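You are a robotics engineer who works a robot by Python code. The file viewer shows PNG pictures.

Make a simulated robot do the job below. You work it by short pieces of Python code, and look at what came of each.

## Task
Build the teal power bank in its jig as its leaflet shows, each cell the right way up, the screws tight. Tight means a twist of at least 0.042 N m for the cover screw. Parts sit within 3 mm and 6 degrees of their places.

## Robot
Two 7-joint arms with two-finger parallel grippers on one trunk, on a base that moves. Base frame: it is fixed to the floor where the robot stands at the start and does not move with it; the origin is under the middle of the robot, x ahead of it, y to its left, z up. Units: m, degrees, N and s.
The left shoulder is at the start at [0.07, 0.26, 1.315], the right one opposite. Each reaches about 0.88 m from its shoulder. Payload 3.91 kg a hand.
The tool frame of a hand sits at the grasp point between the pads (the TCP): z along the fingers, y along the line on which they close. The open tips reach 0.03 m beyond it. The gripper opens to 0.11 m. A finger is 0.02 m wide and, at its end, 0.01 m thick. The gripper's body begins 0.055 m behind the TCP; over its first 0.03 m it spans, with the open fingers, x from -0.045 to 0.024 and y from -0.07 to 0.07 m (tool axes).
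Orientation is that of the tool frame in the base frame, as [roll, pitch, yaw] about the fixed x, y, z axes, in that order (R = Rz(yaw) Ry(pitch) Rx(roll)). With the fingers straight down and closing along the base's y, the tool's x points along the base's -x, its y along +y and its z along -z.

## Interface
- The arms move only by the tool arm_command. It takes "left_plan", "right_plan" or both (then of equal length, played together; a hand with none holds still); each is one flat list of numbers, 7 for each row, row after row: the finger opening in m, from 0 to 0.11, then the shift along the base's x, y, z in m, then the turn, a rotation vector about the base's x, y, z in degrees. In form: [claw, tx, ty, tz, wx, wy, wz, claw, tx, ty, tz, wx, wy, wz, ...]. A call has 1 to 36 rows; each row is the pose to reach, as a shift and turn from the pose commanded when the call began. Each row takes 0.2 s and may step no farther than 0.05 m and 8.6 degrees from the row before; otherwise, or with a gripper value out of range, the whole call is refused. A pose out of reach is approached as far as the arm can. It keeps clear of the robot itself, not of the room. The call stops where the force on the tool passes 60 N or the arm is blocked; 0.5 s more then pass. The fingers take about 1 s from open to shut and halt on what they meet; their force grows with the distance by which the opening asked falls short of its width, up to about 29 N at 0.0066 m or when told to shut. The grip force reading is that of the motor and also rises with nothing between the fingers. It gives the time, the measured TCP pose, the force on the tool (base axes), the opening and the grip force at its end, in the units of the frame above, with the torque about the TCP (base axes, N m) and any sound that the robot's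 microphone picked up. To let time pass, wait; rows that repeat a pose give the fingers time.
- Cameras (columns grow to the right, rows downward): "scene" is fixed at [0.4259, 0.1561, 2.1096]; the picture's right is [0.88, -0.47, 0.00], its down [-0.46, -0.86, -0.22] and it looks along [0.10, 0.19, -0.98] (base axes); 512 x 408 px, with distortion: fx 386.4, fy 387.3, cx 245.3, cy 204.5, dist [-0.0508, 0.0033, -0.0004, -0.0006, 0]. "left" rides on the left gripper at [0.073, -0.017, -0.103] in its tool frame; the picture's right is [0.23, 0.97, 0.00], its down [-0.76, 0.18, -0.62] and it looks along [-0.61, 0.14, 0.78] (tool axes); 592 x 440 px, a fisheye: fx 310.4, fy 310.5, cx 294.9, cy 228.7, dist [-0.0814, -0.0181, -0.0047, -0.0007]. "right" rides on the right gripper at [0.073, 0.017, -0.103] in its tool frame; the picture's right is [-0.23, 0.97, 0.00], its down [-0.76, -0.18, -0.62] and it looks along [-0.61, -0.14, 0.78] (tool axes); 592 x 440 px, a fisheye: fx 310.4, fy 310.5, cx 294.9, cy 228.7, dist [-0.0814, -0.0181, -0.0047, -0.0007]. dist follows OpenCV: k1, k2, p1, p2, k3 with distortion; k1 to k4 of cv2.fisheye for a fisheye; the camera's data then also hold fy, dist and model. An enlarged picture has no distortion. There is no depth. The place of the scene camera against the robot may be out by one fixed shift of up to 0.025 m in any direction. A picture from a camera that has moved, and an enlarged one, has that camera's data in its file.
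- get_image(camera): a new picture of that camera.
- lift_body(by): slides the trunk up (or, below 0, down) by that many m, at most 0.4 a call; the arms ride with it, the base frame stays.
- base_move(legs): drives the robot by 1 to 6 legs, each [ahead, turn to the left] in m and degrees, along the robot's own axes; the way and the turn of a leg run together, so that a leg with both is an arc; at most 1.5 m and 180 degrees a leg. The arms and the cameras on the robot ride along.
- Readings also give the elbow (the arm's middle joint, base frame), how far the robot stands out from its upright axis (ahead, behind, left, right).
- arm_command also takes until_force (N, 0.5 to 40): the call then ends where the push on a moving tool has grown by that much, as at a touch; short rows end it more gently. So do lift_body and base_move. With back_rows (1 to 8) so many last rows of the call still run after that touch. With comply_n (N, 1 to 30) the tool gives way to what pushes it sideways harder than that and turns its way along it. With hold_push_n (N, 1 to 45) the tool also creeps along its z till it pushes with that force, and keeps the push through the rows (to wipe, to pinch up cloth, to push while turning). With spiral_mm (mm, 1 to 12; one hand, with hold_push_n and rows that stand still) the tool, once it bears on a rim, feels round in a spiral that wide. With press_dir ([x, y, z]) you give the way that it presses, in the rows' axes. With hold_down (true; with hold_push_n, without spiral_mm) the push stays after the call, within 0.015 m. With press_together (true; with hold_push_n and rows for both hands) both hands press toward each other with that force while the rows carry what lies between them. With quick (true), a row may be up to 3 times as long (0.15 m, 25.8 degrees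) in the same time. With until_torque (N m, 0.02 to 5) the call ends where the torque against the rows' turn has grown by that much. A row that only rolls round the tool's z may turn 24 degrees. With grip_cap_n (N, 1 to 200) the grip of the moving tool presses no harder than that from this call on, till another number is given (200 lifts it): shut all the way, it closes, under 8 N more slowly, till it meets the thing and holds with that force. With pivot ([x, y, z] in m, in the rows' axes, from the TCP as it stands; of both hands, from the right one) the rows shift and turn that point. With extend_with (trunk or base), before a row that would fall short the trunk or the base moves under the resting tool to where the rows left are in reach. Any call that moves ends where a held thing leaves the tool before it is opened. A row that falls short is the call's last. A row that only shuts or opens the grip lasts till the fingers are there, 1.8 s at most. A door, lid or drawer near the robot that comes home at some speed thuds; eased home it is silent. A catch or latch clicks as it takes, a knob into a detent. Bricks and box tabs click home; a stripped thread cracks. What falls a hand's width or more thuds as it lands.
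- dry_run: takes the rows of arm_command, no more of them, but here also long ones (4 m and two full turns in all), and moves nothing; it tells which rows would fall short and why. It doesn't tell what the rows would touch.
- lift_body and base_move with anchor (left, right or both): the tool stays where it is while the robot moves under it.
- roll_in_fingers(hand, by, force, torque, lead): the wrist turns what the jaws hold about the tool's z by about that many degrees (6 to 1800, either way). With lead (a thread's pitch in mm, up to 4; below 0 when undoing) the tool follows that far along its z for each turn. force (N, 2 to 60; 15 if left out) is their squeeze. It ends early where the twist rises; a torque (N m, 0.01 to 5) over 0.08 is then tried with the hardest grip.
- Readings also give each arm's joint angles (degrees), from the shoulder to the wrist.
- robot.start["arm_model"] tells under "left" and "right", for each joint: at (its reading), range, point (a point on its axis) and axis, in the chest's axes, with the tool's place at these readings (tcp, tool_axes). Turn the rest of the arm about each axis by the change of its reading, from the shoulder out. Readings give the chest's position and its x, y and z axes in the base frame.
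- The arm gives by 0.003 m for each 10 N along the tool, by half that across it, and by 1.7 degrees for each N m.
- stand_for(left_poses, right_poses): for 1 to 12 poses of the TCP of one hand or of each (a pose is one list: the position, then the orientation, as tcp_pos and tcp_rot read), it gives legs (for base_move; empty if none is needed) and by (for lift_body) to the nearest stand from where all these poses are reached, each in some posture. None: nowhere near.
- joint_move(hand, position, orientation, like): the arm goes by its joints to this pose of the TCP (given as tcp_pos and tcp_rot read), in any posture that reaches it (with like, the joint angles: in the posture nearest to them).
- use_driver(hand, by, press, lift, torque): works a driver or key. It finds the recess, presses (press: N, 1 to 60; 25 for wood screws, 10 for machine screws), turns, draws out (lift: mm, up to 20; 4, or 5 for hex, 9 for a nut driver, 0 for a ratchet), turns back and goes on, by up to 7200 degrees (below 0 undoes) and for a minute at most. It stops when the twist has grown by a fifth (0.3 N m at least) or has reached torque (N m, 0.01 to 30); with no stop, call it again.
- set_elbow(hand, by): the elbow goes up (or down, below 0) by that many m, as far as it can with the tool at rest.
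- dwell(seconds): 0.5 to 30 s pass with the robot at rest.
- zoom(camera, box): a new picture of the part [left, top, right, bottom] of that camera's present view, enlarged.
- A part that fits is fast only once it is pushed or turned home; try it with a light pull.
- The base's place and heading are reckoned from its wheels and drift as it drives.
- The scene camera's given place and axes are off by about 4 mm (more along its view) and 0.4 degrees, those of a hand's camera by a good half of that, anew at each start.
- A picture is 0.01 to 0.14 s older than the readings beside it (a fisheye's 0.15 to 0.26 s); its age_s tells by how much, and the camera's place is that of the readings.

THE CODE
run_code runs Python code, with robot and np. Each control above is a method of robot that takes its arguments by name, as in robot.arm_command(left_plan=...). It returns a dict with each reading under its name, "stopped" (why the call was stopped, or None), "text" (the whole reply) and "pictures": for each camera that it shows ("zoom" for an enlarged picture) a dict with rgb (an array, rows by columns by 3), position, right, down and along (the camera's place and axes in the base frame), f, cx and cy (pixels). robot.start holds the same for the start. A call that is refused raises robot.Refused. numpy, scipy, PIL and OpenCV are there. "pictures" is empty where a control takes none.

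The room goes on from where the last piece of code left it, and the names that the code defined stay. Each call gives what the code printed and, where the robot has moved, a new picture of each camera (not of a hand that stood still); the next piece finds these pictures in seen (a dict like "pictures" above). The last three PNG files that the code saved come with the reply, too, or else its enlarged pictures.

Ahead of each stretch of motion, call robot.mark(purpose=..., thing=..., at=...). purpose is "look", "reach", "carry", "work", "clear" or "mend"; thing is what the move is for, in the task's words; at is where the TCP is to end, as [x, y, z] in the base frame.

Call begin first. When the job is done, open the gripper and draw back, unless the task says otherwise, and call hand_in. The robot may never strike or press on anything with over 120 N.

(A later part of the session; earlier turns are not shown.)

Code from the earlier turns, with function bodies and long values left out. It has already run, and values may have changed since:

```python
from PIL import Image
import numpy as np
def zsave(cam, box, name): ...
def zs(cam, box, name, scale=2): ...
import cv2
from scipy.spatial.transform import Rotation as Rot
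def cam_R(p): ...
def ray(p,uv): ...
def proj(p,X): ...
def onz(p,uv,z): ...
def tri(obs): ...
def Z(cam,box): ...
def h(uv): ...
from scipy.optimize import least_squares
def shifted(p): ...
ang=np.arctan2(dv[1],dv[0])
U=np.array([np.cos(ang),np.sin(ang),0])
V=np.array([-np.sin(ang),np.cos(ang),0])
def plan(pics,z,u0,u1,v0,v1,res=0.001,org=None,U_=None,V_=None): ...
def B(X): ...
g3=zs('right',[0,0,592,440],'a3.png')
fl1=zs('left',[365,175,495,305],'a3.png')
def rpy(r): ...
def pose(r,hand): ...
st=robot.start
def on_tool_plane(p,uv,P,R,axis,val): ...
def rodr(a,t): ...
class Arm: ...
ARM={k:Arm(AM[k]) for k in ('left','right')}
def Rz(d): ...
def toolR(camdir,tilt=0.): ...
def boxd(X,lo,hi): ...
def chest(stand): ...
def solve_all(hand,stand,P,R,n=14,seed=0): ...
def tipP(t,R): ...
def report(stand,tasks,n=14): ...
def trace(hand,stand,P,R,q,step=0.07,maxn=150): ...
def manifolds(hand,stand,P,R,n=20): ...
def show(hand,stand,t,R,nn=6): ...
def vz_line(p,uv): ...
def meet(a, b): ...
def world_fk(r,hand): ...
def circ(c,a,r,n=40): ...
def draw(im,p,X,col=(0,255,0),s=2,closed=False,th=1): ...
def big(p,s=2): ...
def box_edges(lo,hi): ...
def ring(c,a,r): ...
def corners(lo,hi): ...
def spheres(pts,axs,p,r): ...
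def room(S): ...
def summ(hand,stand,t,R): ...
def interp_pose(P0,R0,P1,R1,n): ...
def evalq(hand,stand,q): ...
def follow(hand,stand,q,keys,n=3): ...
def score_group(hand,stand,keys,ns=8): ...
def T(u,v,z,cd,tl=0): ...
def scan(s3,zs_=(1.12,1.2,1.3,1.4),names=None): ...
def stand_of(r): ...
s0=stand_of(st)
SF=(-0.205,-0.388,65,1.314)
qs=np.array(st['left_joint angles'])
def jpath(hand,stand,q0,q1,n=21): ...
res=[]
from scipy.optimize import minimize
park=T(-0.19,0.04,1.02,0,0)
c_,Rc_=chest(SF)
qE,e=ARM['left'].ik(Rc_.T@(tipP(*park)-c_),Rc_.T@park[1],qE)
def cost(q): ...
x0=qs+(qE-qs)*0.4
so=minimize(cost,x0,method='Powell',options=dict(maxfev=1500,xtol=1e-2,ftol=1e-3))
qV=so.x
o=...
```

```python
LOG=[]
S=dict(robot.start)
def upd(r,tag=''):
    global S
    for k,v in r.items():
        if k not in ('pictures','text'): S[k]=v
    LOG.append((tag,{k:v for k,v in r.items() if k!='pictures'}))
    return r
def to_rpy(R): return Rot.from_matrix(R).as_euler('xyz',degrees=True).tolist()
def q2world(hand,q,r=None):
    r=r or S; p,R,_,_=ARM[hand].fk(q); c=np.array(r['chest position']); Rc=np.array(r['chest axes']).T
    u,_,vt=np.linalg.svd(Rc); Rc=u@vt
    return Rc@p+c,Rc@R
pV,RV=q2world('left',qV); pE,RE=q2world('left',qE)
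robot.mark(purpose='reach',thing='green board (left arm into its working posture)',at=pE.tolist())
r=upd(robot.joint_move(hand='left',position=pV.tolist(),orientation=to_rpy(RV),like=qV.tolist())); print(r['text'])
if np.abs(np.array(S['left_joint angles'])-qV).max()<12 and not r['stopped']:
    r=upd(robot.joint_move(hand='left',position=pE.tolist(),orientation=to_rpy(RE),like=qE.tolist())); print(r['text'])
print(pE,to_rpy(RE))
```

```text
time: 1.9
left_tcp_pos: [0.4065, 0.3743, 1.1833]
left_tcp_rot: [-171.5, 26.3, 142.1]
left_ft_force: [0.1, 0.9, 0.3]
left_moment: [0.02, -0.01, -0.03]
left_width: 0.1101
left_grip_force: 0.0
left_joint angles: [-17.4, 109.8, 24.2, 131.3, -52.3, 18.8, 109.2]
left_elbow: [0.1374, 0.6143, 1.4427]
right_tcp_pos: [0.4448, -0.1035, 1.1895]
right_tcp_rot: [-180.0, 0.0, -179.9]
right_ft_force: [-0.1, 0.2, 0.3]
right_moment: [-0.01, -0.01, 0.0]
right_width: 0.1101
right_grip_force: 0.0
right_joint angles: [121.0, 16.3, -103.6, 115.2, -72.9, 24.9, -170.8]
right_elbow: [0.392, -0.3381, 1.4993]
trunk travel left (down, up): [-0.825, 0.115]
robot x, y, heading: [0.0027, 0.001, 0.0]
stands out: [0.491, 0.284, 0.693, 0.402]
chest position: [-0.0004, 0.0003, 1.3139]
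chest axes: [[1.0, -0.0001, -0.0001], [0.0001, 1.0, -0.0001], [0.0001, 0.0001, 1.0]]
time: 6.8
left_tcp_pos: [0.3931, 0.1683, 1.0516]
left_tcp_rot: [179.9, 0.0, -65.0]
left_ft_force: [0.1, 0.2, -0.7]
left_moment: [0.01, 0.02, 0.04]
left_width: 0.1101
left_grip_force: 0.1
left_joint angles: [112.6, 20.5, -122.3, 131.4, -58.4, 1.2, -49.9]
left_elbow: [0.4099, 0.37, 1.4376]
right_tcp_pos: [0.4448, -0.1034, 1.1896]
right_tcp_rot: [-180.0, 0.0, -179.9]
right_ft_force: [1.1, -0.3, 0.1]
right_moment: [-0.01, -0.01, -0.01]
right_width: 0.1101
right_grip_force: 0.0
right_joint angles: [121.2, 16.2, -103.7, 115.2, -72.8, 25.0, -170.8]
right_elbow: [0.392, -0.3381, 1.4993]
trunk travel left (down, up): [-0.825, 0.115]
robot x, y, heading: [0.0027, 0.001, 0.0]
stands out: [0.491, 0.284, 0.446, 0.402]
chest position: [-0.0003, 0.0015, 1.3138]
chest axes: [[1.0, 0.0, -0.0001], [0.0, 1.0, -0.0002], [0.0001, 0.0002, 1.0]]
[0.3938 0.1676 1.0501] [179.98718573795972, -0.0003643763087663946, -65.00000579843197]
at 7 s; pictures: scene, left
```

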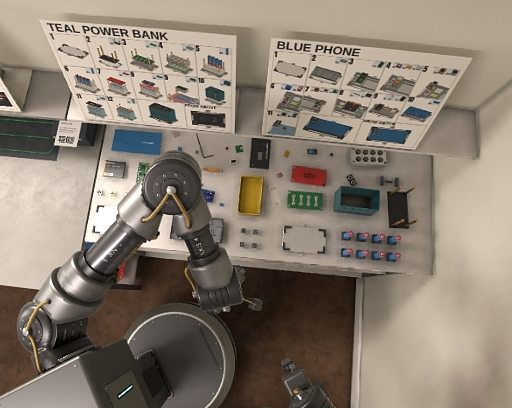

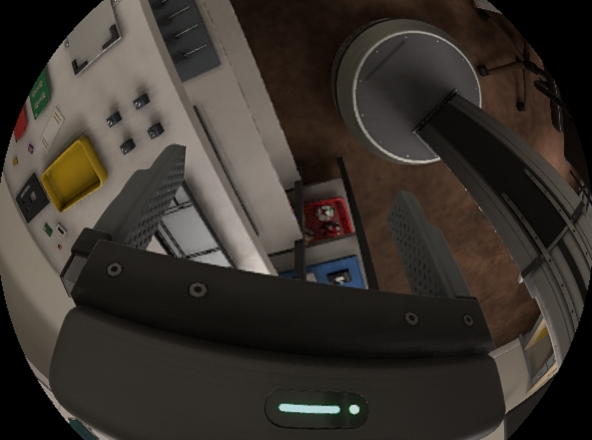

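```python
TILES0=[shifted(Z('scene',[x,y,x+85,y+68])) for x in (90,160,230,300,360) for y in (115,165,215)]
im=plan(TILES0,0.858,-0.72,0.45,-0.1,0.36,0.0007); Image.fromarray(im).save('a1.png')
l2a=zs('left',[10,20,170,200],'a2.png'); S2=dict(S)
P,R=pose(S,'left'); print((l2a['position']-P)@R, R.T@cam_R(l2a))
P,R=pose(st,'left'); print((fl1['position']-P)@R, R.T@cam_R(fl1))
```

```text
a2.png (592, 592, 3) {'position': array([0.4412, 0.1065, 1.1534]), 'right': array([-0.7856, -0.6188,  0.0035]), 'down': array([-0.4827,  0.6164,  0.6221]), 'along': array([-0.3871,  0.487 , -0.783 ]), 'f': 289.5, 'cx': 620.6, 'cy': 620.6, 'age_s': 0.171}
[ 0.0763 -0.0173 -0.1018] [[ 0.2288 -0.7627 -0.605 ]
 [ 0.9735  0.1781  0.1436]
 [-0.0018 -0.6218  0.7832]]
[ 0.0729 -0.0194 -0.1033] [[ 0.2267 -0.7617 -0.607 ]
 [ 0.974   0.1767  0.1421]
 [-0.0009 -0.6234  0.7819]]
at 7 s; pictures: a1.png, a2.png
```

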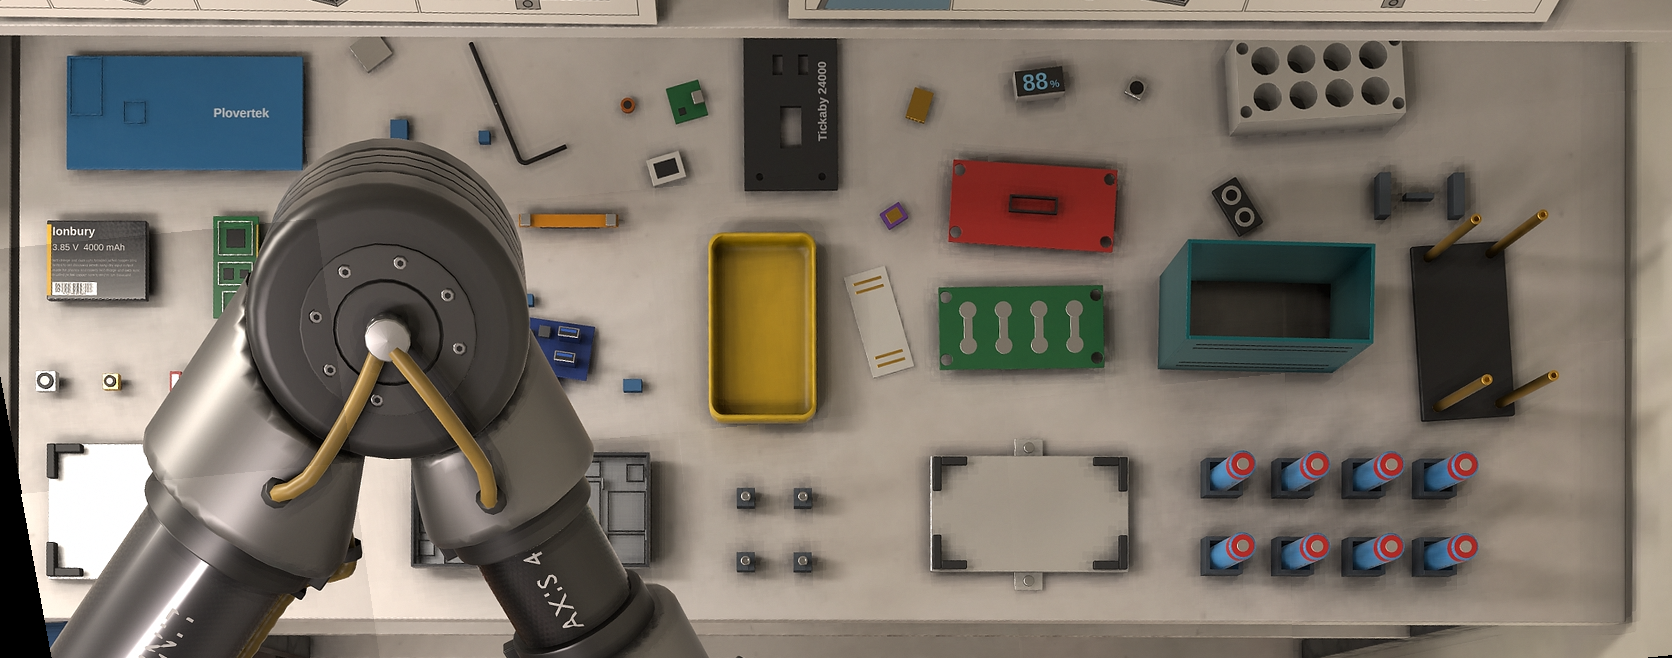

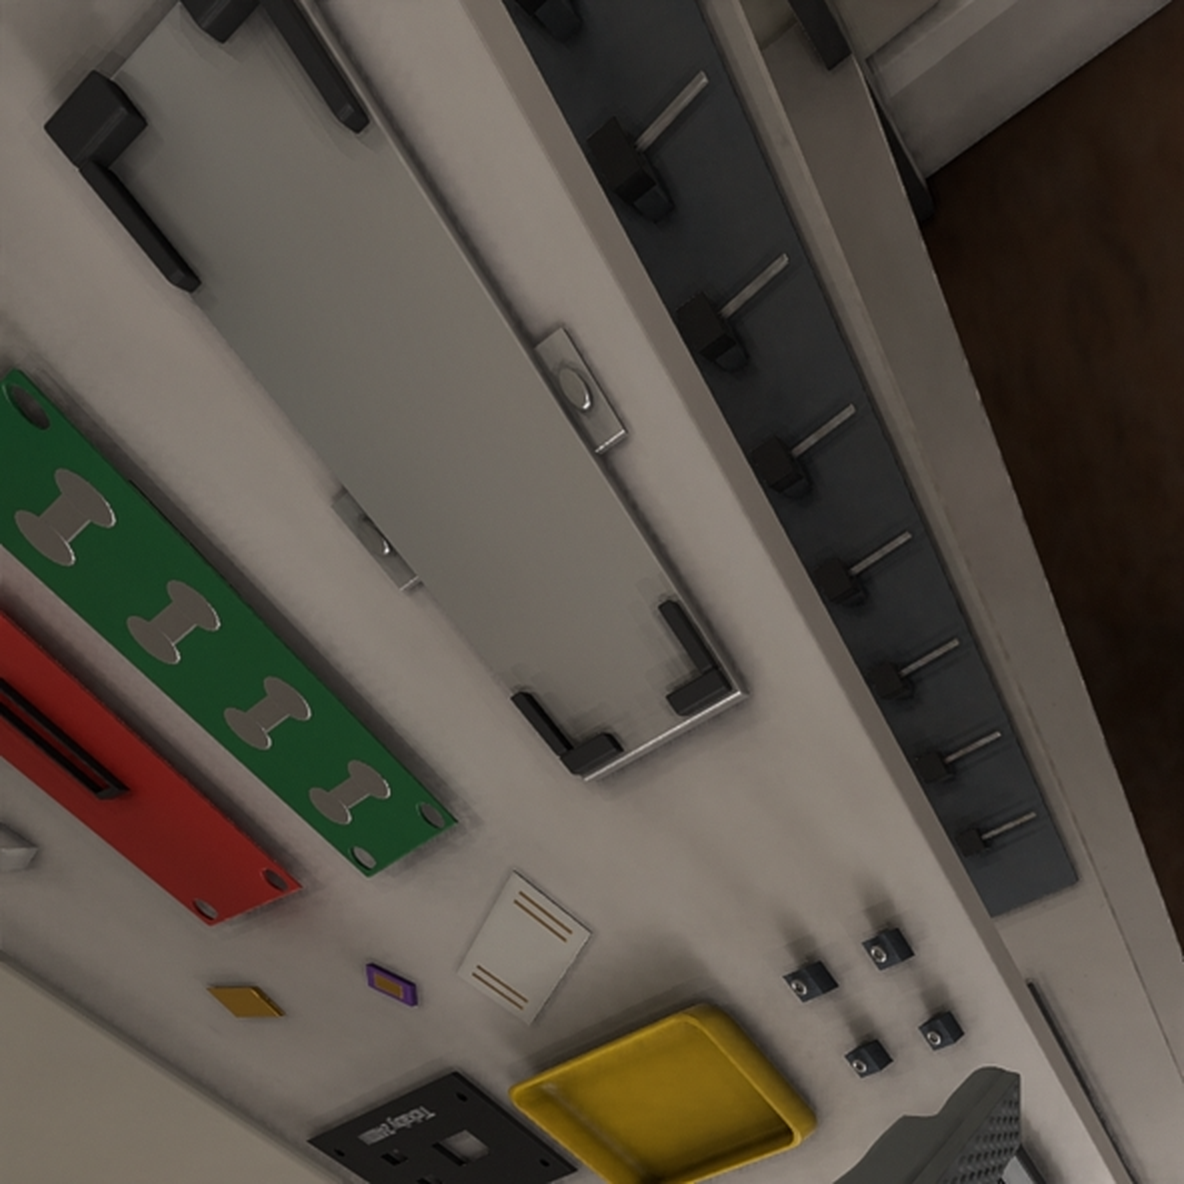

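```python
robot.mark(purpose='reach',thing='base plate with posts (drive to the bench)',at=[0.70,0.28,1.19])
r=upd(robot.base_move(legs=[[0.30,-6],[0,37.7]])); print(r['text']); print(stand_of(S))
```

```text
time: 10.8
left_tcp_pos: [0.5509, 0.3326, 1.0495]
left_tcp_rot: [179.8, 0.0, -33.4]
left_ft_force: [0.9, 0.6, 0.3]
left_moment: [0.01, 0.03, 0.01]
left_width: 0.1101
left_grip_force: 0.1
left_joint angles: [112.8, 20.1, -123.3, 131.3, -57.5, 0.9, -49.9]
left_elbow: [0.4658, 0.5127, 1.443]
right_tcp_pos: [0.7369, 0.1276, 1.1915]
right_tcp_rot: [180.0, 0.1, -148.4]
right_ft_force: [0.2, -0.3, 0.7]
right_moment: [-0.03, 0.0, 0.0]
right_width: 0.1101
right_grip_force: 0.0
right_joint angles: [121.0, 16.3, -103.7, 115.4, -72.7, 24.8, -170.6]
right_elbow: [0.8145, -0.0989, 1.5012]
trunk travel left (down, up): [-0.826, 0.114]
robot x, y, heading: [0.3024, -0.0109, 31.4]
stands out: [0.491, 0.284, 0.443, 0.404]
chest position: [0.3043, -0.0158, 1.3164]
chest axes: [[0.8526, 0.5226, -0.0001], [-0.5226, 0.8526, 0.0007], [0.0004, -0.0006, 1.0]]
(np.float64(-0.20048657879367526), np.float64(-0.3849362258561749), np.float64(64.79206370110042), np.float64(1.3164))
at 11 s; pictures: scene, right, left
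```

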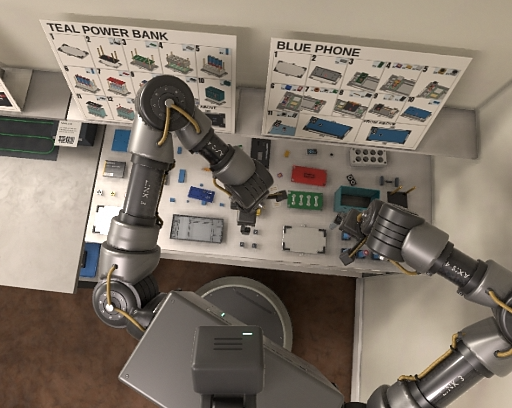

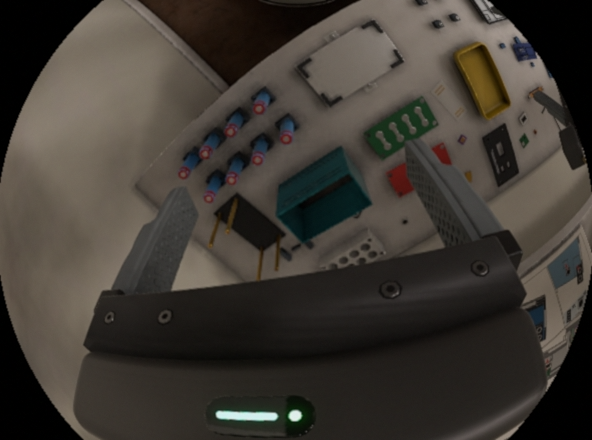

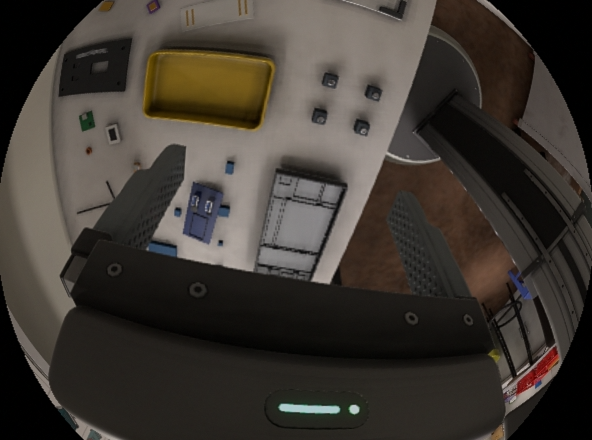

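```python
from scipy.ndimage import map_coordinates, gaussian_filter
def seg(a,b,n=12,m=0.08):
    a=np.array(a,float); b=np.array(b,float); t=np.linspace(m,1-m,n)[:,None]
    return a+(b-a)*t, np.tile((b-a)/np.linalg.norm(b-a),(n,1))
def arc(c,r,n=24,a0=0,a1=360):
    t=np.radians(np.linspace(a0,a1,n,endpoint=(a1-a0)<360)); z=np.zeros(n)
    return np.array(c,float)+r*np.c_[np.cos(t),np.sin(t),z], np.c_[-np.sin(t),np.cos(t),z]
def cat(L): return np.vstack([a[0] for a in L]),np.vstack([a[1] for a in L])
def xf(c,R,t): return c[0]@R.T+t, c[1]@R.T
def smooth(p,sig=1.0):
    k='_sm%.1f'%sig
    if k not in p: p[k]=np.stack([gaussian_filter(np.sqrt(p['rgb'][...,i].astype(np.float32)+8)*12,sig) for i in range(3)],0)
    return p[k]
def edge_search(p,X,Tn,rng,sig=1.0,thr=1.2,pol=None):
    uv=proj(p,X); t=proj(p,X+Tn*1e-4)-uv; t/=np.linalg.norm(t,axis=1,keepdims=True)+1e-12; n=np.c_[-t[:,1],t[:,0]]
    s=np.arange(-rng-1,rng+1.01,0.5); sm=smooth(p,sig); H,W=sm.shape[1:]
    prof=0
    for dt in (-1.5,0,1.5):
        q=uv[:,None,:]+n[:,None,:]*s[None,:,None]+t[:,None,:]*dt
        prof=prof+np.stack([map_coordinates(sm[c],[q[...,1],q[...,0]],order=1,mode='nearest') for c in range(3)],-1)/3
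    d=prof[:,2:]-prof[:,:-2]; g=np.linalg.norm(d,axis=-1); ss=s[1:-1]
    if pol is not None:
        pv=np.array(pol,float); pv=np.broadcast_to(pv,(len(X),3)); act=np.linalg.norm(pv,axis=1)>0
        gp=np.maximum((d*pv[:,None,:]).sum(-1)/(np.linalg.norm(pv,axis=1)[:,None]+1e-9),0); g=np.where(act[:,None],gp,g)
    gw=g*np.exp(-0.5*(ss/(rng*0.9))**2)
    pk=np.zeros_like(g,bool); pk[:,1:-1]=(g[:,1:-1]>=g[:,:-2])&(g[:,1:-1]>=g[:,2:])
    i=np.argmax(gw*pk,1); ok=pk[np.arange(len(i)),i]; i=np.clip(i,1,len(ss)-2); ar=np.arange(len(i))
    a,b,c=g[ar,i-1],g[ar,i],g[ar,i+1]; off=ss[i]+0.5*0.5*(a-c)/np.minimum(a-2*b+c,-1e-9)
    ok&=(b>thr)&(uv[:,0]>3)&(uv[:,0]<W-4)&(uv[:,1]>3)&(uv[:,1]<H-4)&(((X-p['position'])@np.array(p['along']))>0.01)
    if 'mask' in p:
        ok&=p['mask'][np.clip(uv[:,1].round().astype(int),0,H-1),np.clip(uv[:,0].round().astype(int),0,W-1)]
    return uv+n*off[:,None],n,ok
def fit(model,x0,sig,ranges=(10,6,3,2),px=0.5,verbose=True,extra=None,start=None):
    """model(x)-> list of (picture, (X,T)[,pol]); x0 prior mean, sig prior sigma"""
    x0=np.array(x0,float); sig=np.array(sig,float); y=np.zeros(len(x0)) if start is None else (np.array(start)-x0)/sig
    for rng in ranges:
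        M=model(x0+y*sig); E=[edge_search(m[0],m[1][0],m[1][1],rng,pol=(m[2] if len(m)>2 else None)) for m in M]
        sc=max(px,rng*0.2)
        def rs(y,raw=False):
            out=np.concatenate([(((proj(m[0],m[1][0])-e[0])*e[1]).sum(1))[e[2]] for m,e in zip(model(x0+y*sig),E)])
            if raw: return out
            o=out/sc; o=np.sign(o)*np.sqrt(np.log1p(o*o))*0.6
            return np.r_[o,y] if extra is None else np.r_[o,y,extra(x0+y*sig)]
        so=least_squares(rs,y,method='lm',diff_step=None,x_scale=1.0,max_nfev=40*len(y)); y=so.x
    raw=rs(y,True); cov=np.linalg.pinv(so.jac.T@so.jac); sd=np.sqrt(np.diag(cov))*sig
    if verbose: print('fit: %d/%d edges, median |res| %.2f px, inliers %.0f%%'%(len(raw),sum(len(e[2]) for e in E),np.median(np.abs(raw)),100*np.mean(np.abs(raw)<1)))
    return x0+y*sig,sd
def overlay(items,s=2,crop=True):
    ims={}
    for m in items:
        key=id(m[0]['rgb'])
        if key not in ims: ims[key]=big(m[0],s)
        for uv in (proj(m[0],m[1][0])+0.5)*s-0.5:
            if np.all(np.abs(uv)<1e4): cv2.circle(ims[key],tuple(np.round(uv*16).astype(int)),20,(0,255,0),-1,cv2.LINE_AA,4)
    return list(ims.values())
def sheet(ims,name,cols=2,w=None):
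    w=w or ims[0].shape[1]; ims=[cv2.resize(i,(w,int(i.shape[0]*w/i.shape[1])),interpolation=cv2.INTER_AREA) for i in ims]
    H=max(i.shape[0] for i in ims); rows=(len(ims)+cols-1)//cols; out=np.zeros((rows*H,min(cols,len(ims))*w,3),np.uint8)
    for k,i in enumerate(ims): out[(k//cols)*H:(k//cols)*H+i.shape[0],(k%cols)*w:(k%cols+1)*w]=i
    Image.fromarray(out).save(name)
def with_pose(p,pos,R):
    q=dict(p); q['position']=np.array(pos,float); q['right'],q['down'],q['along']=R[:,0],R[:,1],R[:,2]; return q
def orth(R): u,_,vt=np.linalg.svd(R); return u@vt
def rv(v): return Rot.from_rotvec(np.radians(v)).as_matrix()
HE0={'left':(np.array([0.073,-0.017,-0.103]),orth(np.array([[0.2275,0.9738,0],[-0.7615,0.178,-0.623],[-0.6068,0.1418,0.782]]).T)),
     'right':(np.array([0.073,0.017,-0.103]),orth(np.array([[-0.2275,0.9738,0],[-0.7615,-0.178,-0.623],[-0.6068,-0.1418,0.782]]).T))}
FP={'left':[Z('left',[90,130,210,250]),Z('left',[375,180,475,280])],'right':[Z('right',[115,175,215,275]),Z('right',[385,125,505,245])]}
for hd in FP:
    for p in FP[hd]: smooth(p)
def pad_model(y,zmin=-0.01):
    return cat([seg([-0.01,y,0.03],[0.01,y,0.03],14,0.1),seg([-0.01,y,0.028],[-0.01,y,zmin],18,0.02),seg([0.01,y+np.sign(y)*0.0006,0.03],[0.01,y+np.sign(y)*0.0028,0.03],4,0.1)])
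ims=[]; HE={}
for hd in FP:
    def model(x,hd=hd):
        pos=x[:3]; R=rv(x[3:6])@HE0[hd][1]
        return [(with_pose(FP[hd][0],pos,R),pad_model(-0.055)),(with_pose(FP[hd][1],pos,R),pad_model(0.055))]
    x,sd=fit(model,np.r_[HE0[hd][0],0,0,0],[0.003]*3+[0.3]*3,ranges=(30,20,10,5,3,2)); print(hd,x,sd); HE[hd]=(x[:3],rv(x[3:6])@HE0[hd][1])
    ims+=overlay(model(x),1)
sheet(ims,'a1.png')
```

```text
fit: 64/72 edges, median |res| 0.07 px, inliers 95%
left [ 0.0739 -0.0163 -0.1026  0.0804  0.1588 -0.1587] [0.0003 0.0004 0.0002 0.0971 0.1385 0.0994]
fit: 64/72 edges, median |res| 0.10 px, inliers 100%
right [ 0.0698  0.0168 -0.1002  0.1937  0.2161 -0.1222] [0.0002 0.0004 0.0002 0.0908 0.1272 0.0974]
at 11 s; pictures: a1.png
```

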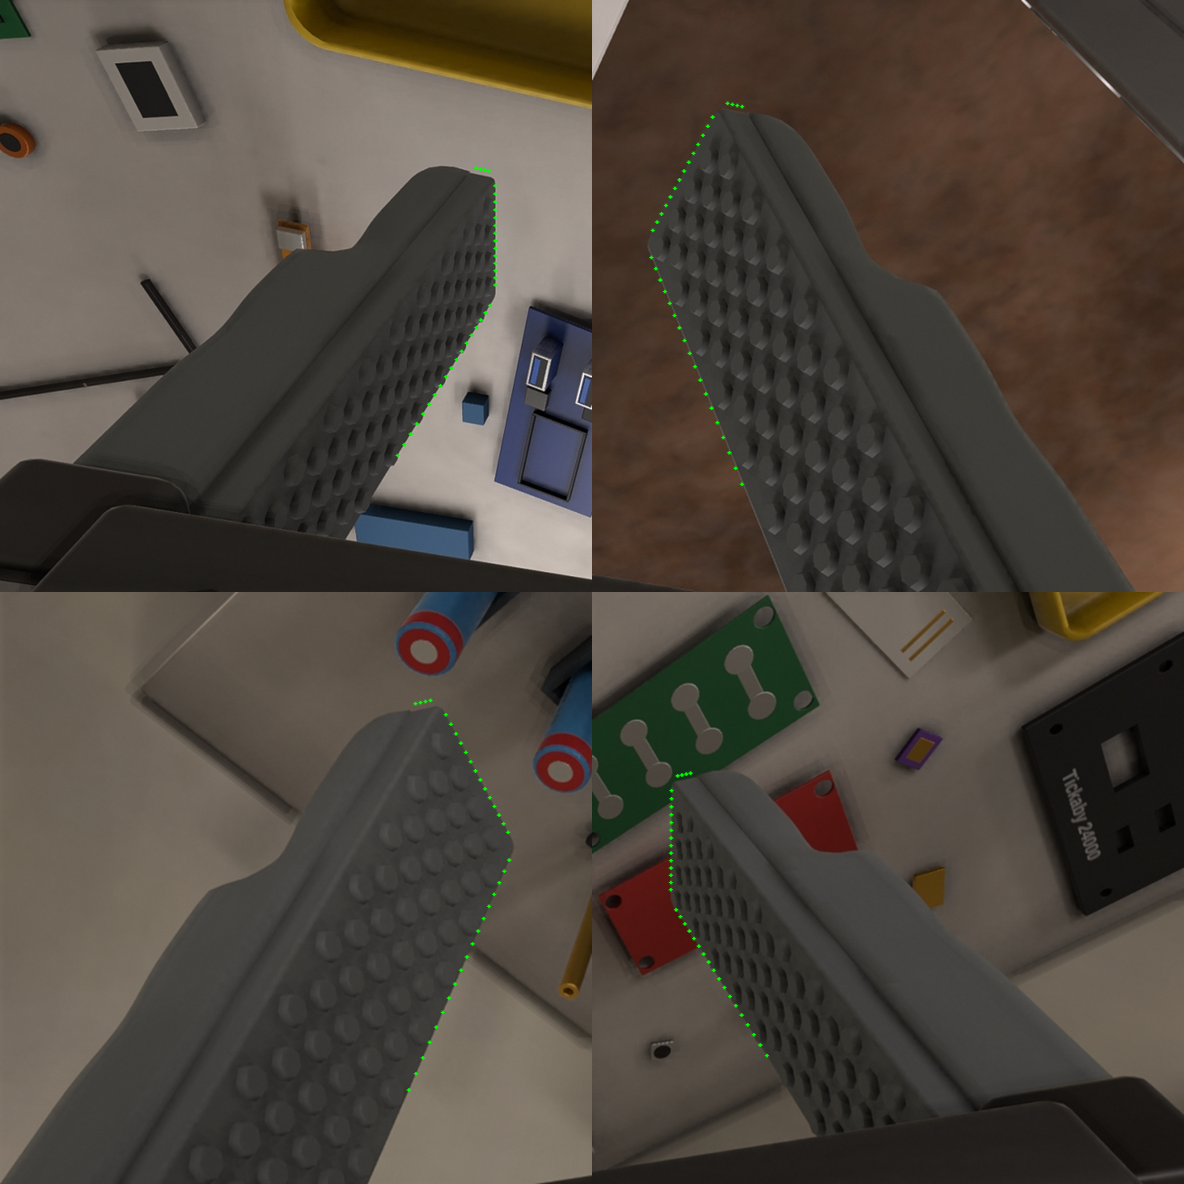

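```python
R3=[zs('right',[165,80,315,230],'a1.png'),zs('right',[195,140,385,290],'a2.png'),zs('right',[285,10,455,180],'a3.png')]
S3=dict(S)
for hd in ('left','right'):
    P,R=pose(S,hd); p,Rq=q2world(hd,S[hd+'_joint angles']); c=seen[hd]; Rc=cam_R(c)@HE0[hd][1].T; pc=c['position']-Rc@HE0[hd][0]
    print(hd,P,p,pc,np.degrees(Rot.from_matrix(Rq@R.T).as_rotvec()),np.degrees(Rot.from_matrix(Rc@R.T).as_rotvec()))
```

```text
a1.png (592, 592, 3) {'position': array([0.6659, 0.1044, 1.2931]), 'right': array([-0.316 ,  0.9488,  0.0015]), 'down': array([0.7426, 0.2464, 0.6228]), 'along': array([ 0.5905,  0.1979, -0.7824]), 'f': 1001.4, 'cx': 516.6, 'cy': 587.5, 'age_s': 0.242}
a2.png (592, 592, 3) {'position': array([0.6659, 0.1044, 1.2931]), 'right': array([-0.316 ,  0.9488,  0.0015]), 'down': array([0.7426, 0.2464, 0.6228]), 'along': array([ 0.5905,  0.1979, -0.7824]), 'f': 894.0, 'cx': 312.4, 'cy': 340.8, 'age_s': 0.242}
a3.png (592, 592, 3) {'position': array([0.6659, 0.1044, 1.2931]), 'right': array([-0.316 ,  0.9488,  0.0015]), 'down': array([0.7426, 0.2464, 0.6228]), 'along': array([ 0.5905,  0.1979, -0.7824]), 'f': 587.3, 'cx': 57.3, 'cy': 684.9, 'age_s': 0.242}
left [0.5509 0.3326 1.0495] [0.5516 0.3328 1.0503] [0.5512 0.3313 1.0492] [ 0.126   0.0591 -0.062 ] [ 0.0643  0.0234 -0.0401]
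right [0.7369 0.1276 1.1915] [0.7377 0.1281 1.1919] [0.7369 0.1283 1.1901] [ 0.0736  0.1431 -0.1697] [ 0.0188  0.1371 -0.0258]
at 11 s; pictures: a1.png, a2.png, a3.png
```

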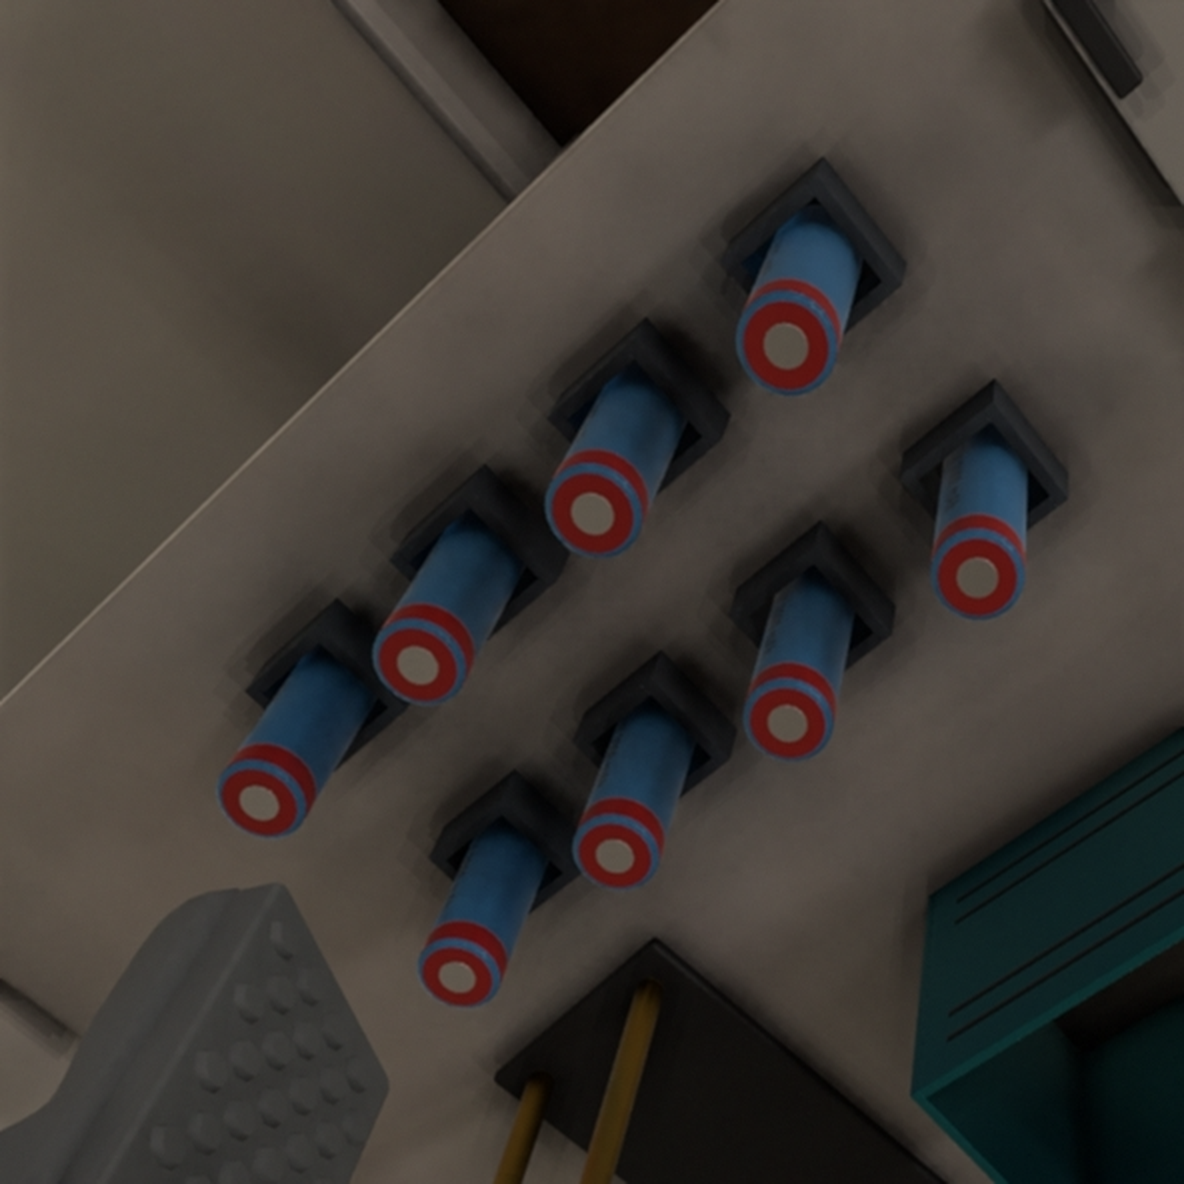

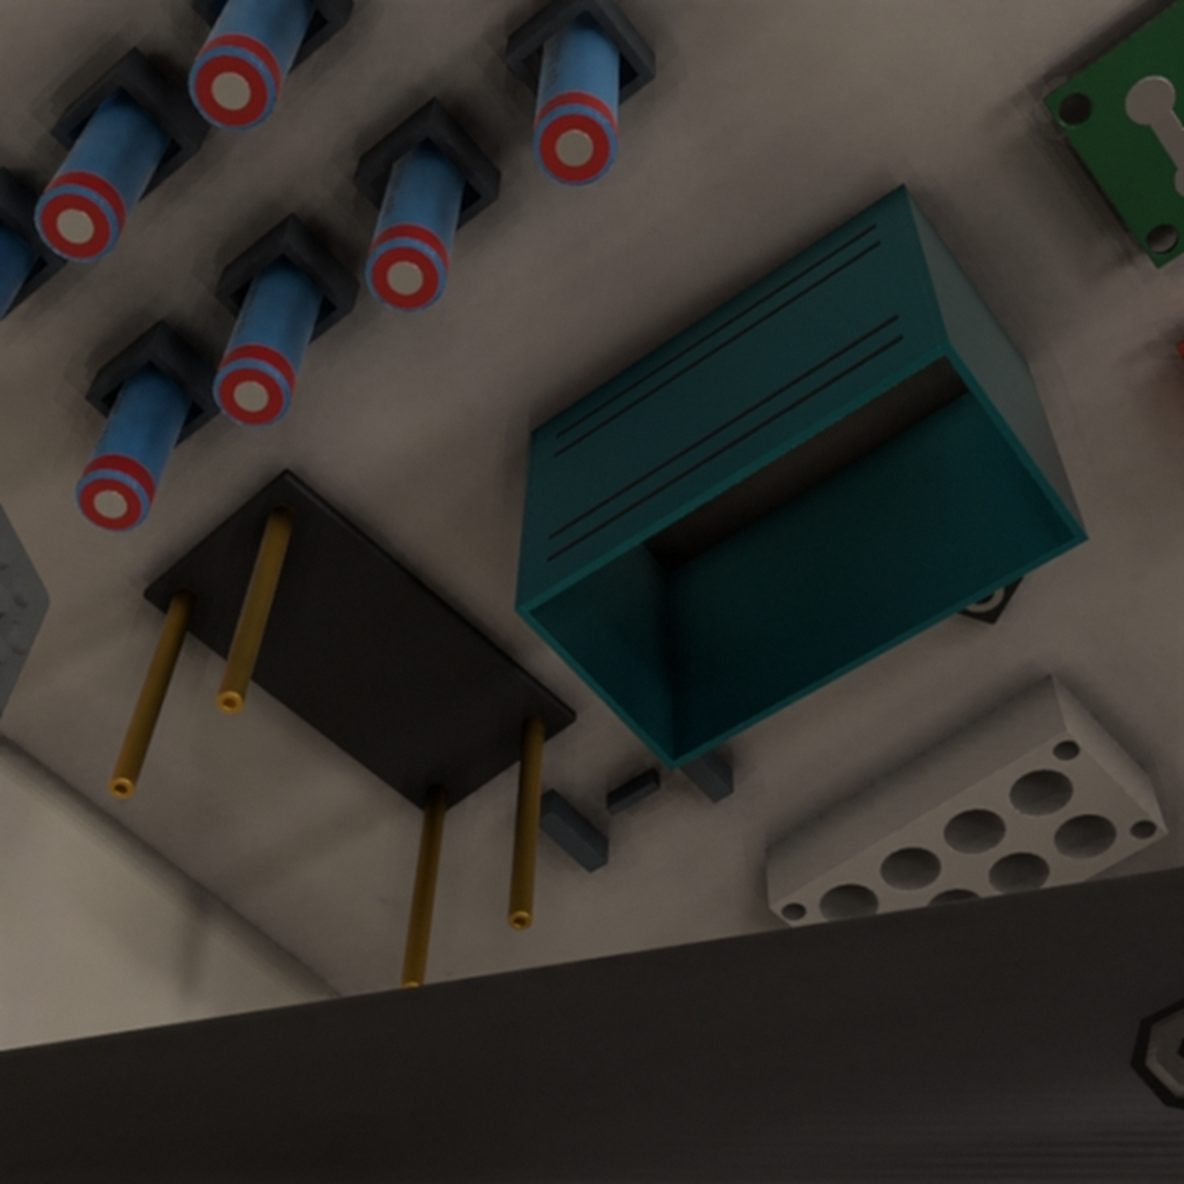

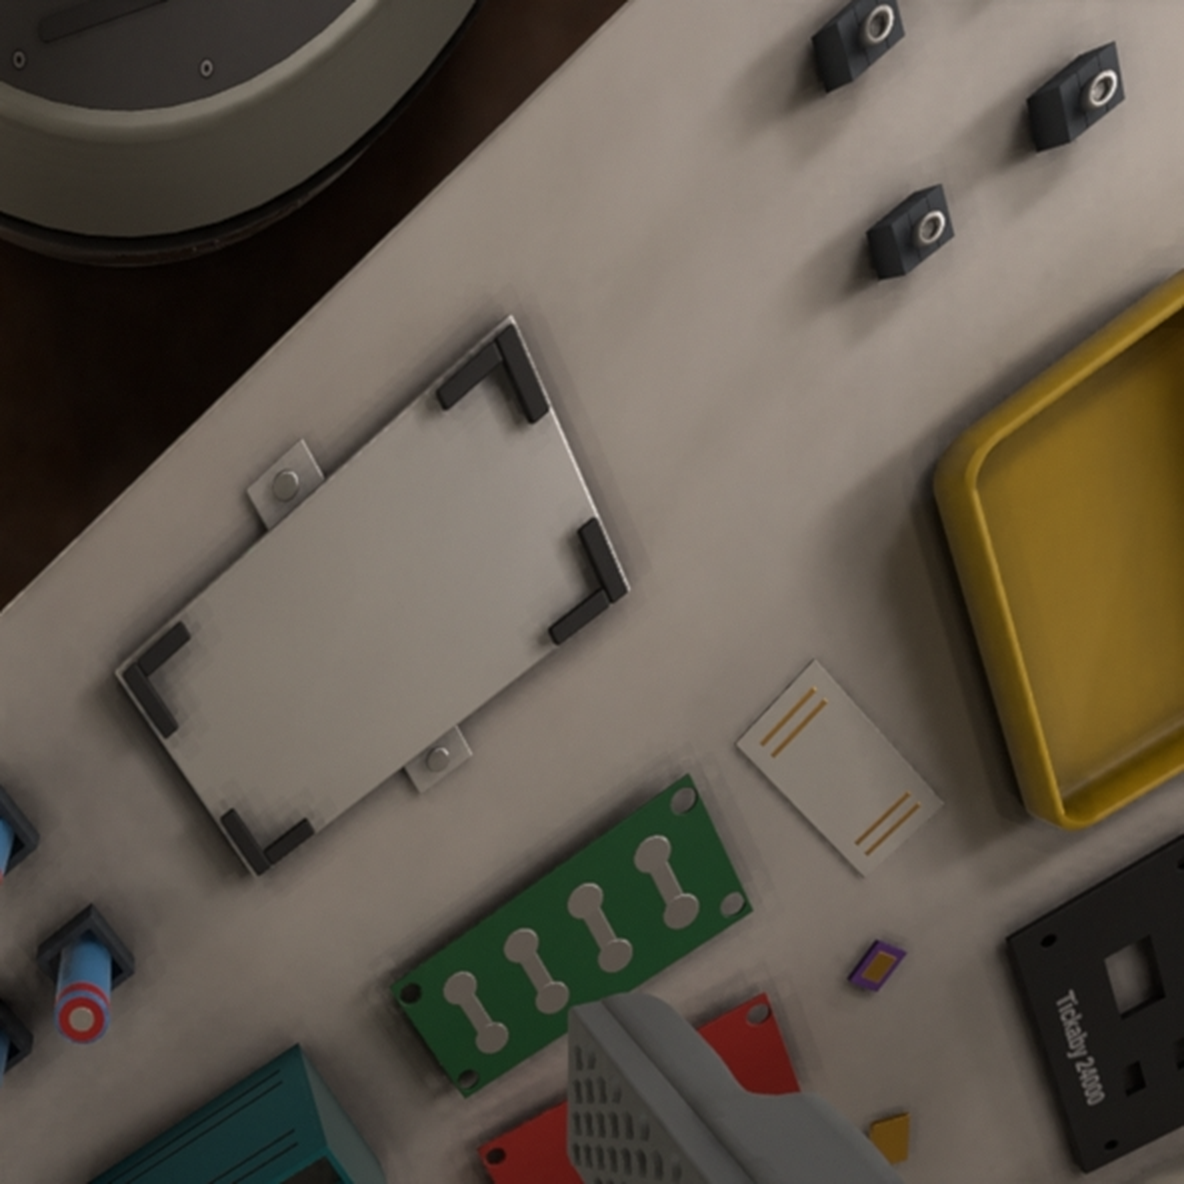

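```python
L3=[zs('left',[270,30,410,170],'a1.png'),zs('left',[150,150,260,260],'a2.png'),zs('left',[50,0,200,130],'a3.png')]
sJ=Z('scene',[335,200,420,268]); sK=Z('scene',[335,140,420,208])
```

```text
a1.png (592, 592, 3) {'position': array([0.6217, 0.3054, 1.1521]), 'right': array([-0.3467, -0.9379,  0.0025]), 'down': array([-0.7322,  0.2723,  0.6244]), 'along': array([-0.5863,  0.2147, -0.7811]), 'f': 879.9, 'cx': 118.8, 'cy': 761.0, 'age_s': 0.188}
a2.png (592, 592, 3) {'position': array([0.6217, 0.3054, 1.1521]), 'right': array([-0.3467, -0.9379,  0.0025]), 'down': array([-0.7322,  0.2723,  0.6244]), 'along': array([-0.5863,  0.2147, -0.7811]), 'f': 1410.5, 'cx': 751.9, 'cy': 420.8, 'age_s': 0.188}
a3.png (592, 592, 3) {'position': array([0.6217, 0.3054, 1.1521]), 'right': array([-0.3467, -0.9379,  0.0025]), 'down': array([-0.7322,  0.2723,  0.6244]), 'along': array([-0.5863,  0.2147, -0.7811]), 'f': 326.9, 'cx': 701.0, 'cy': 701.0, 'age_s': 0.188}
at 11 s; pictures: a1.png, a2.png, a3.png
```

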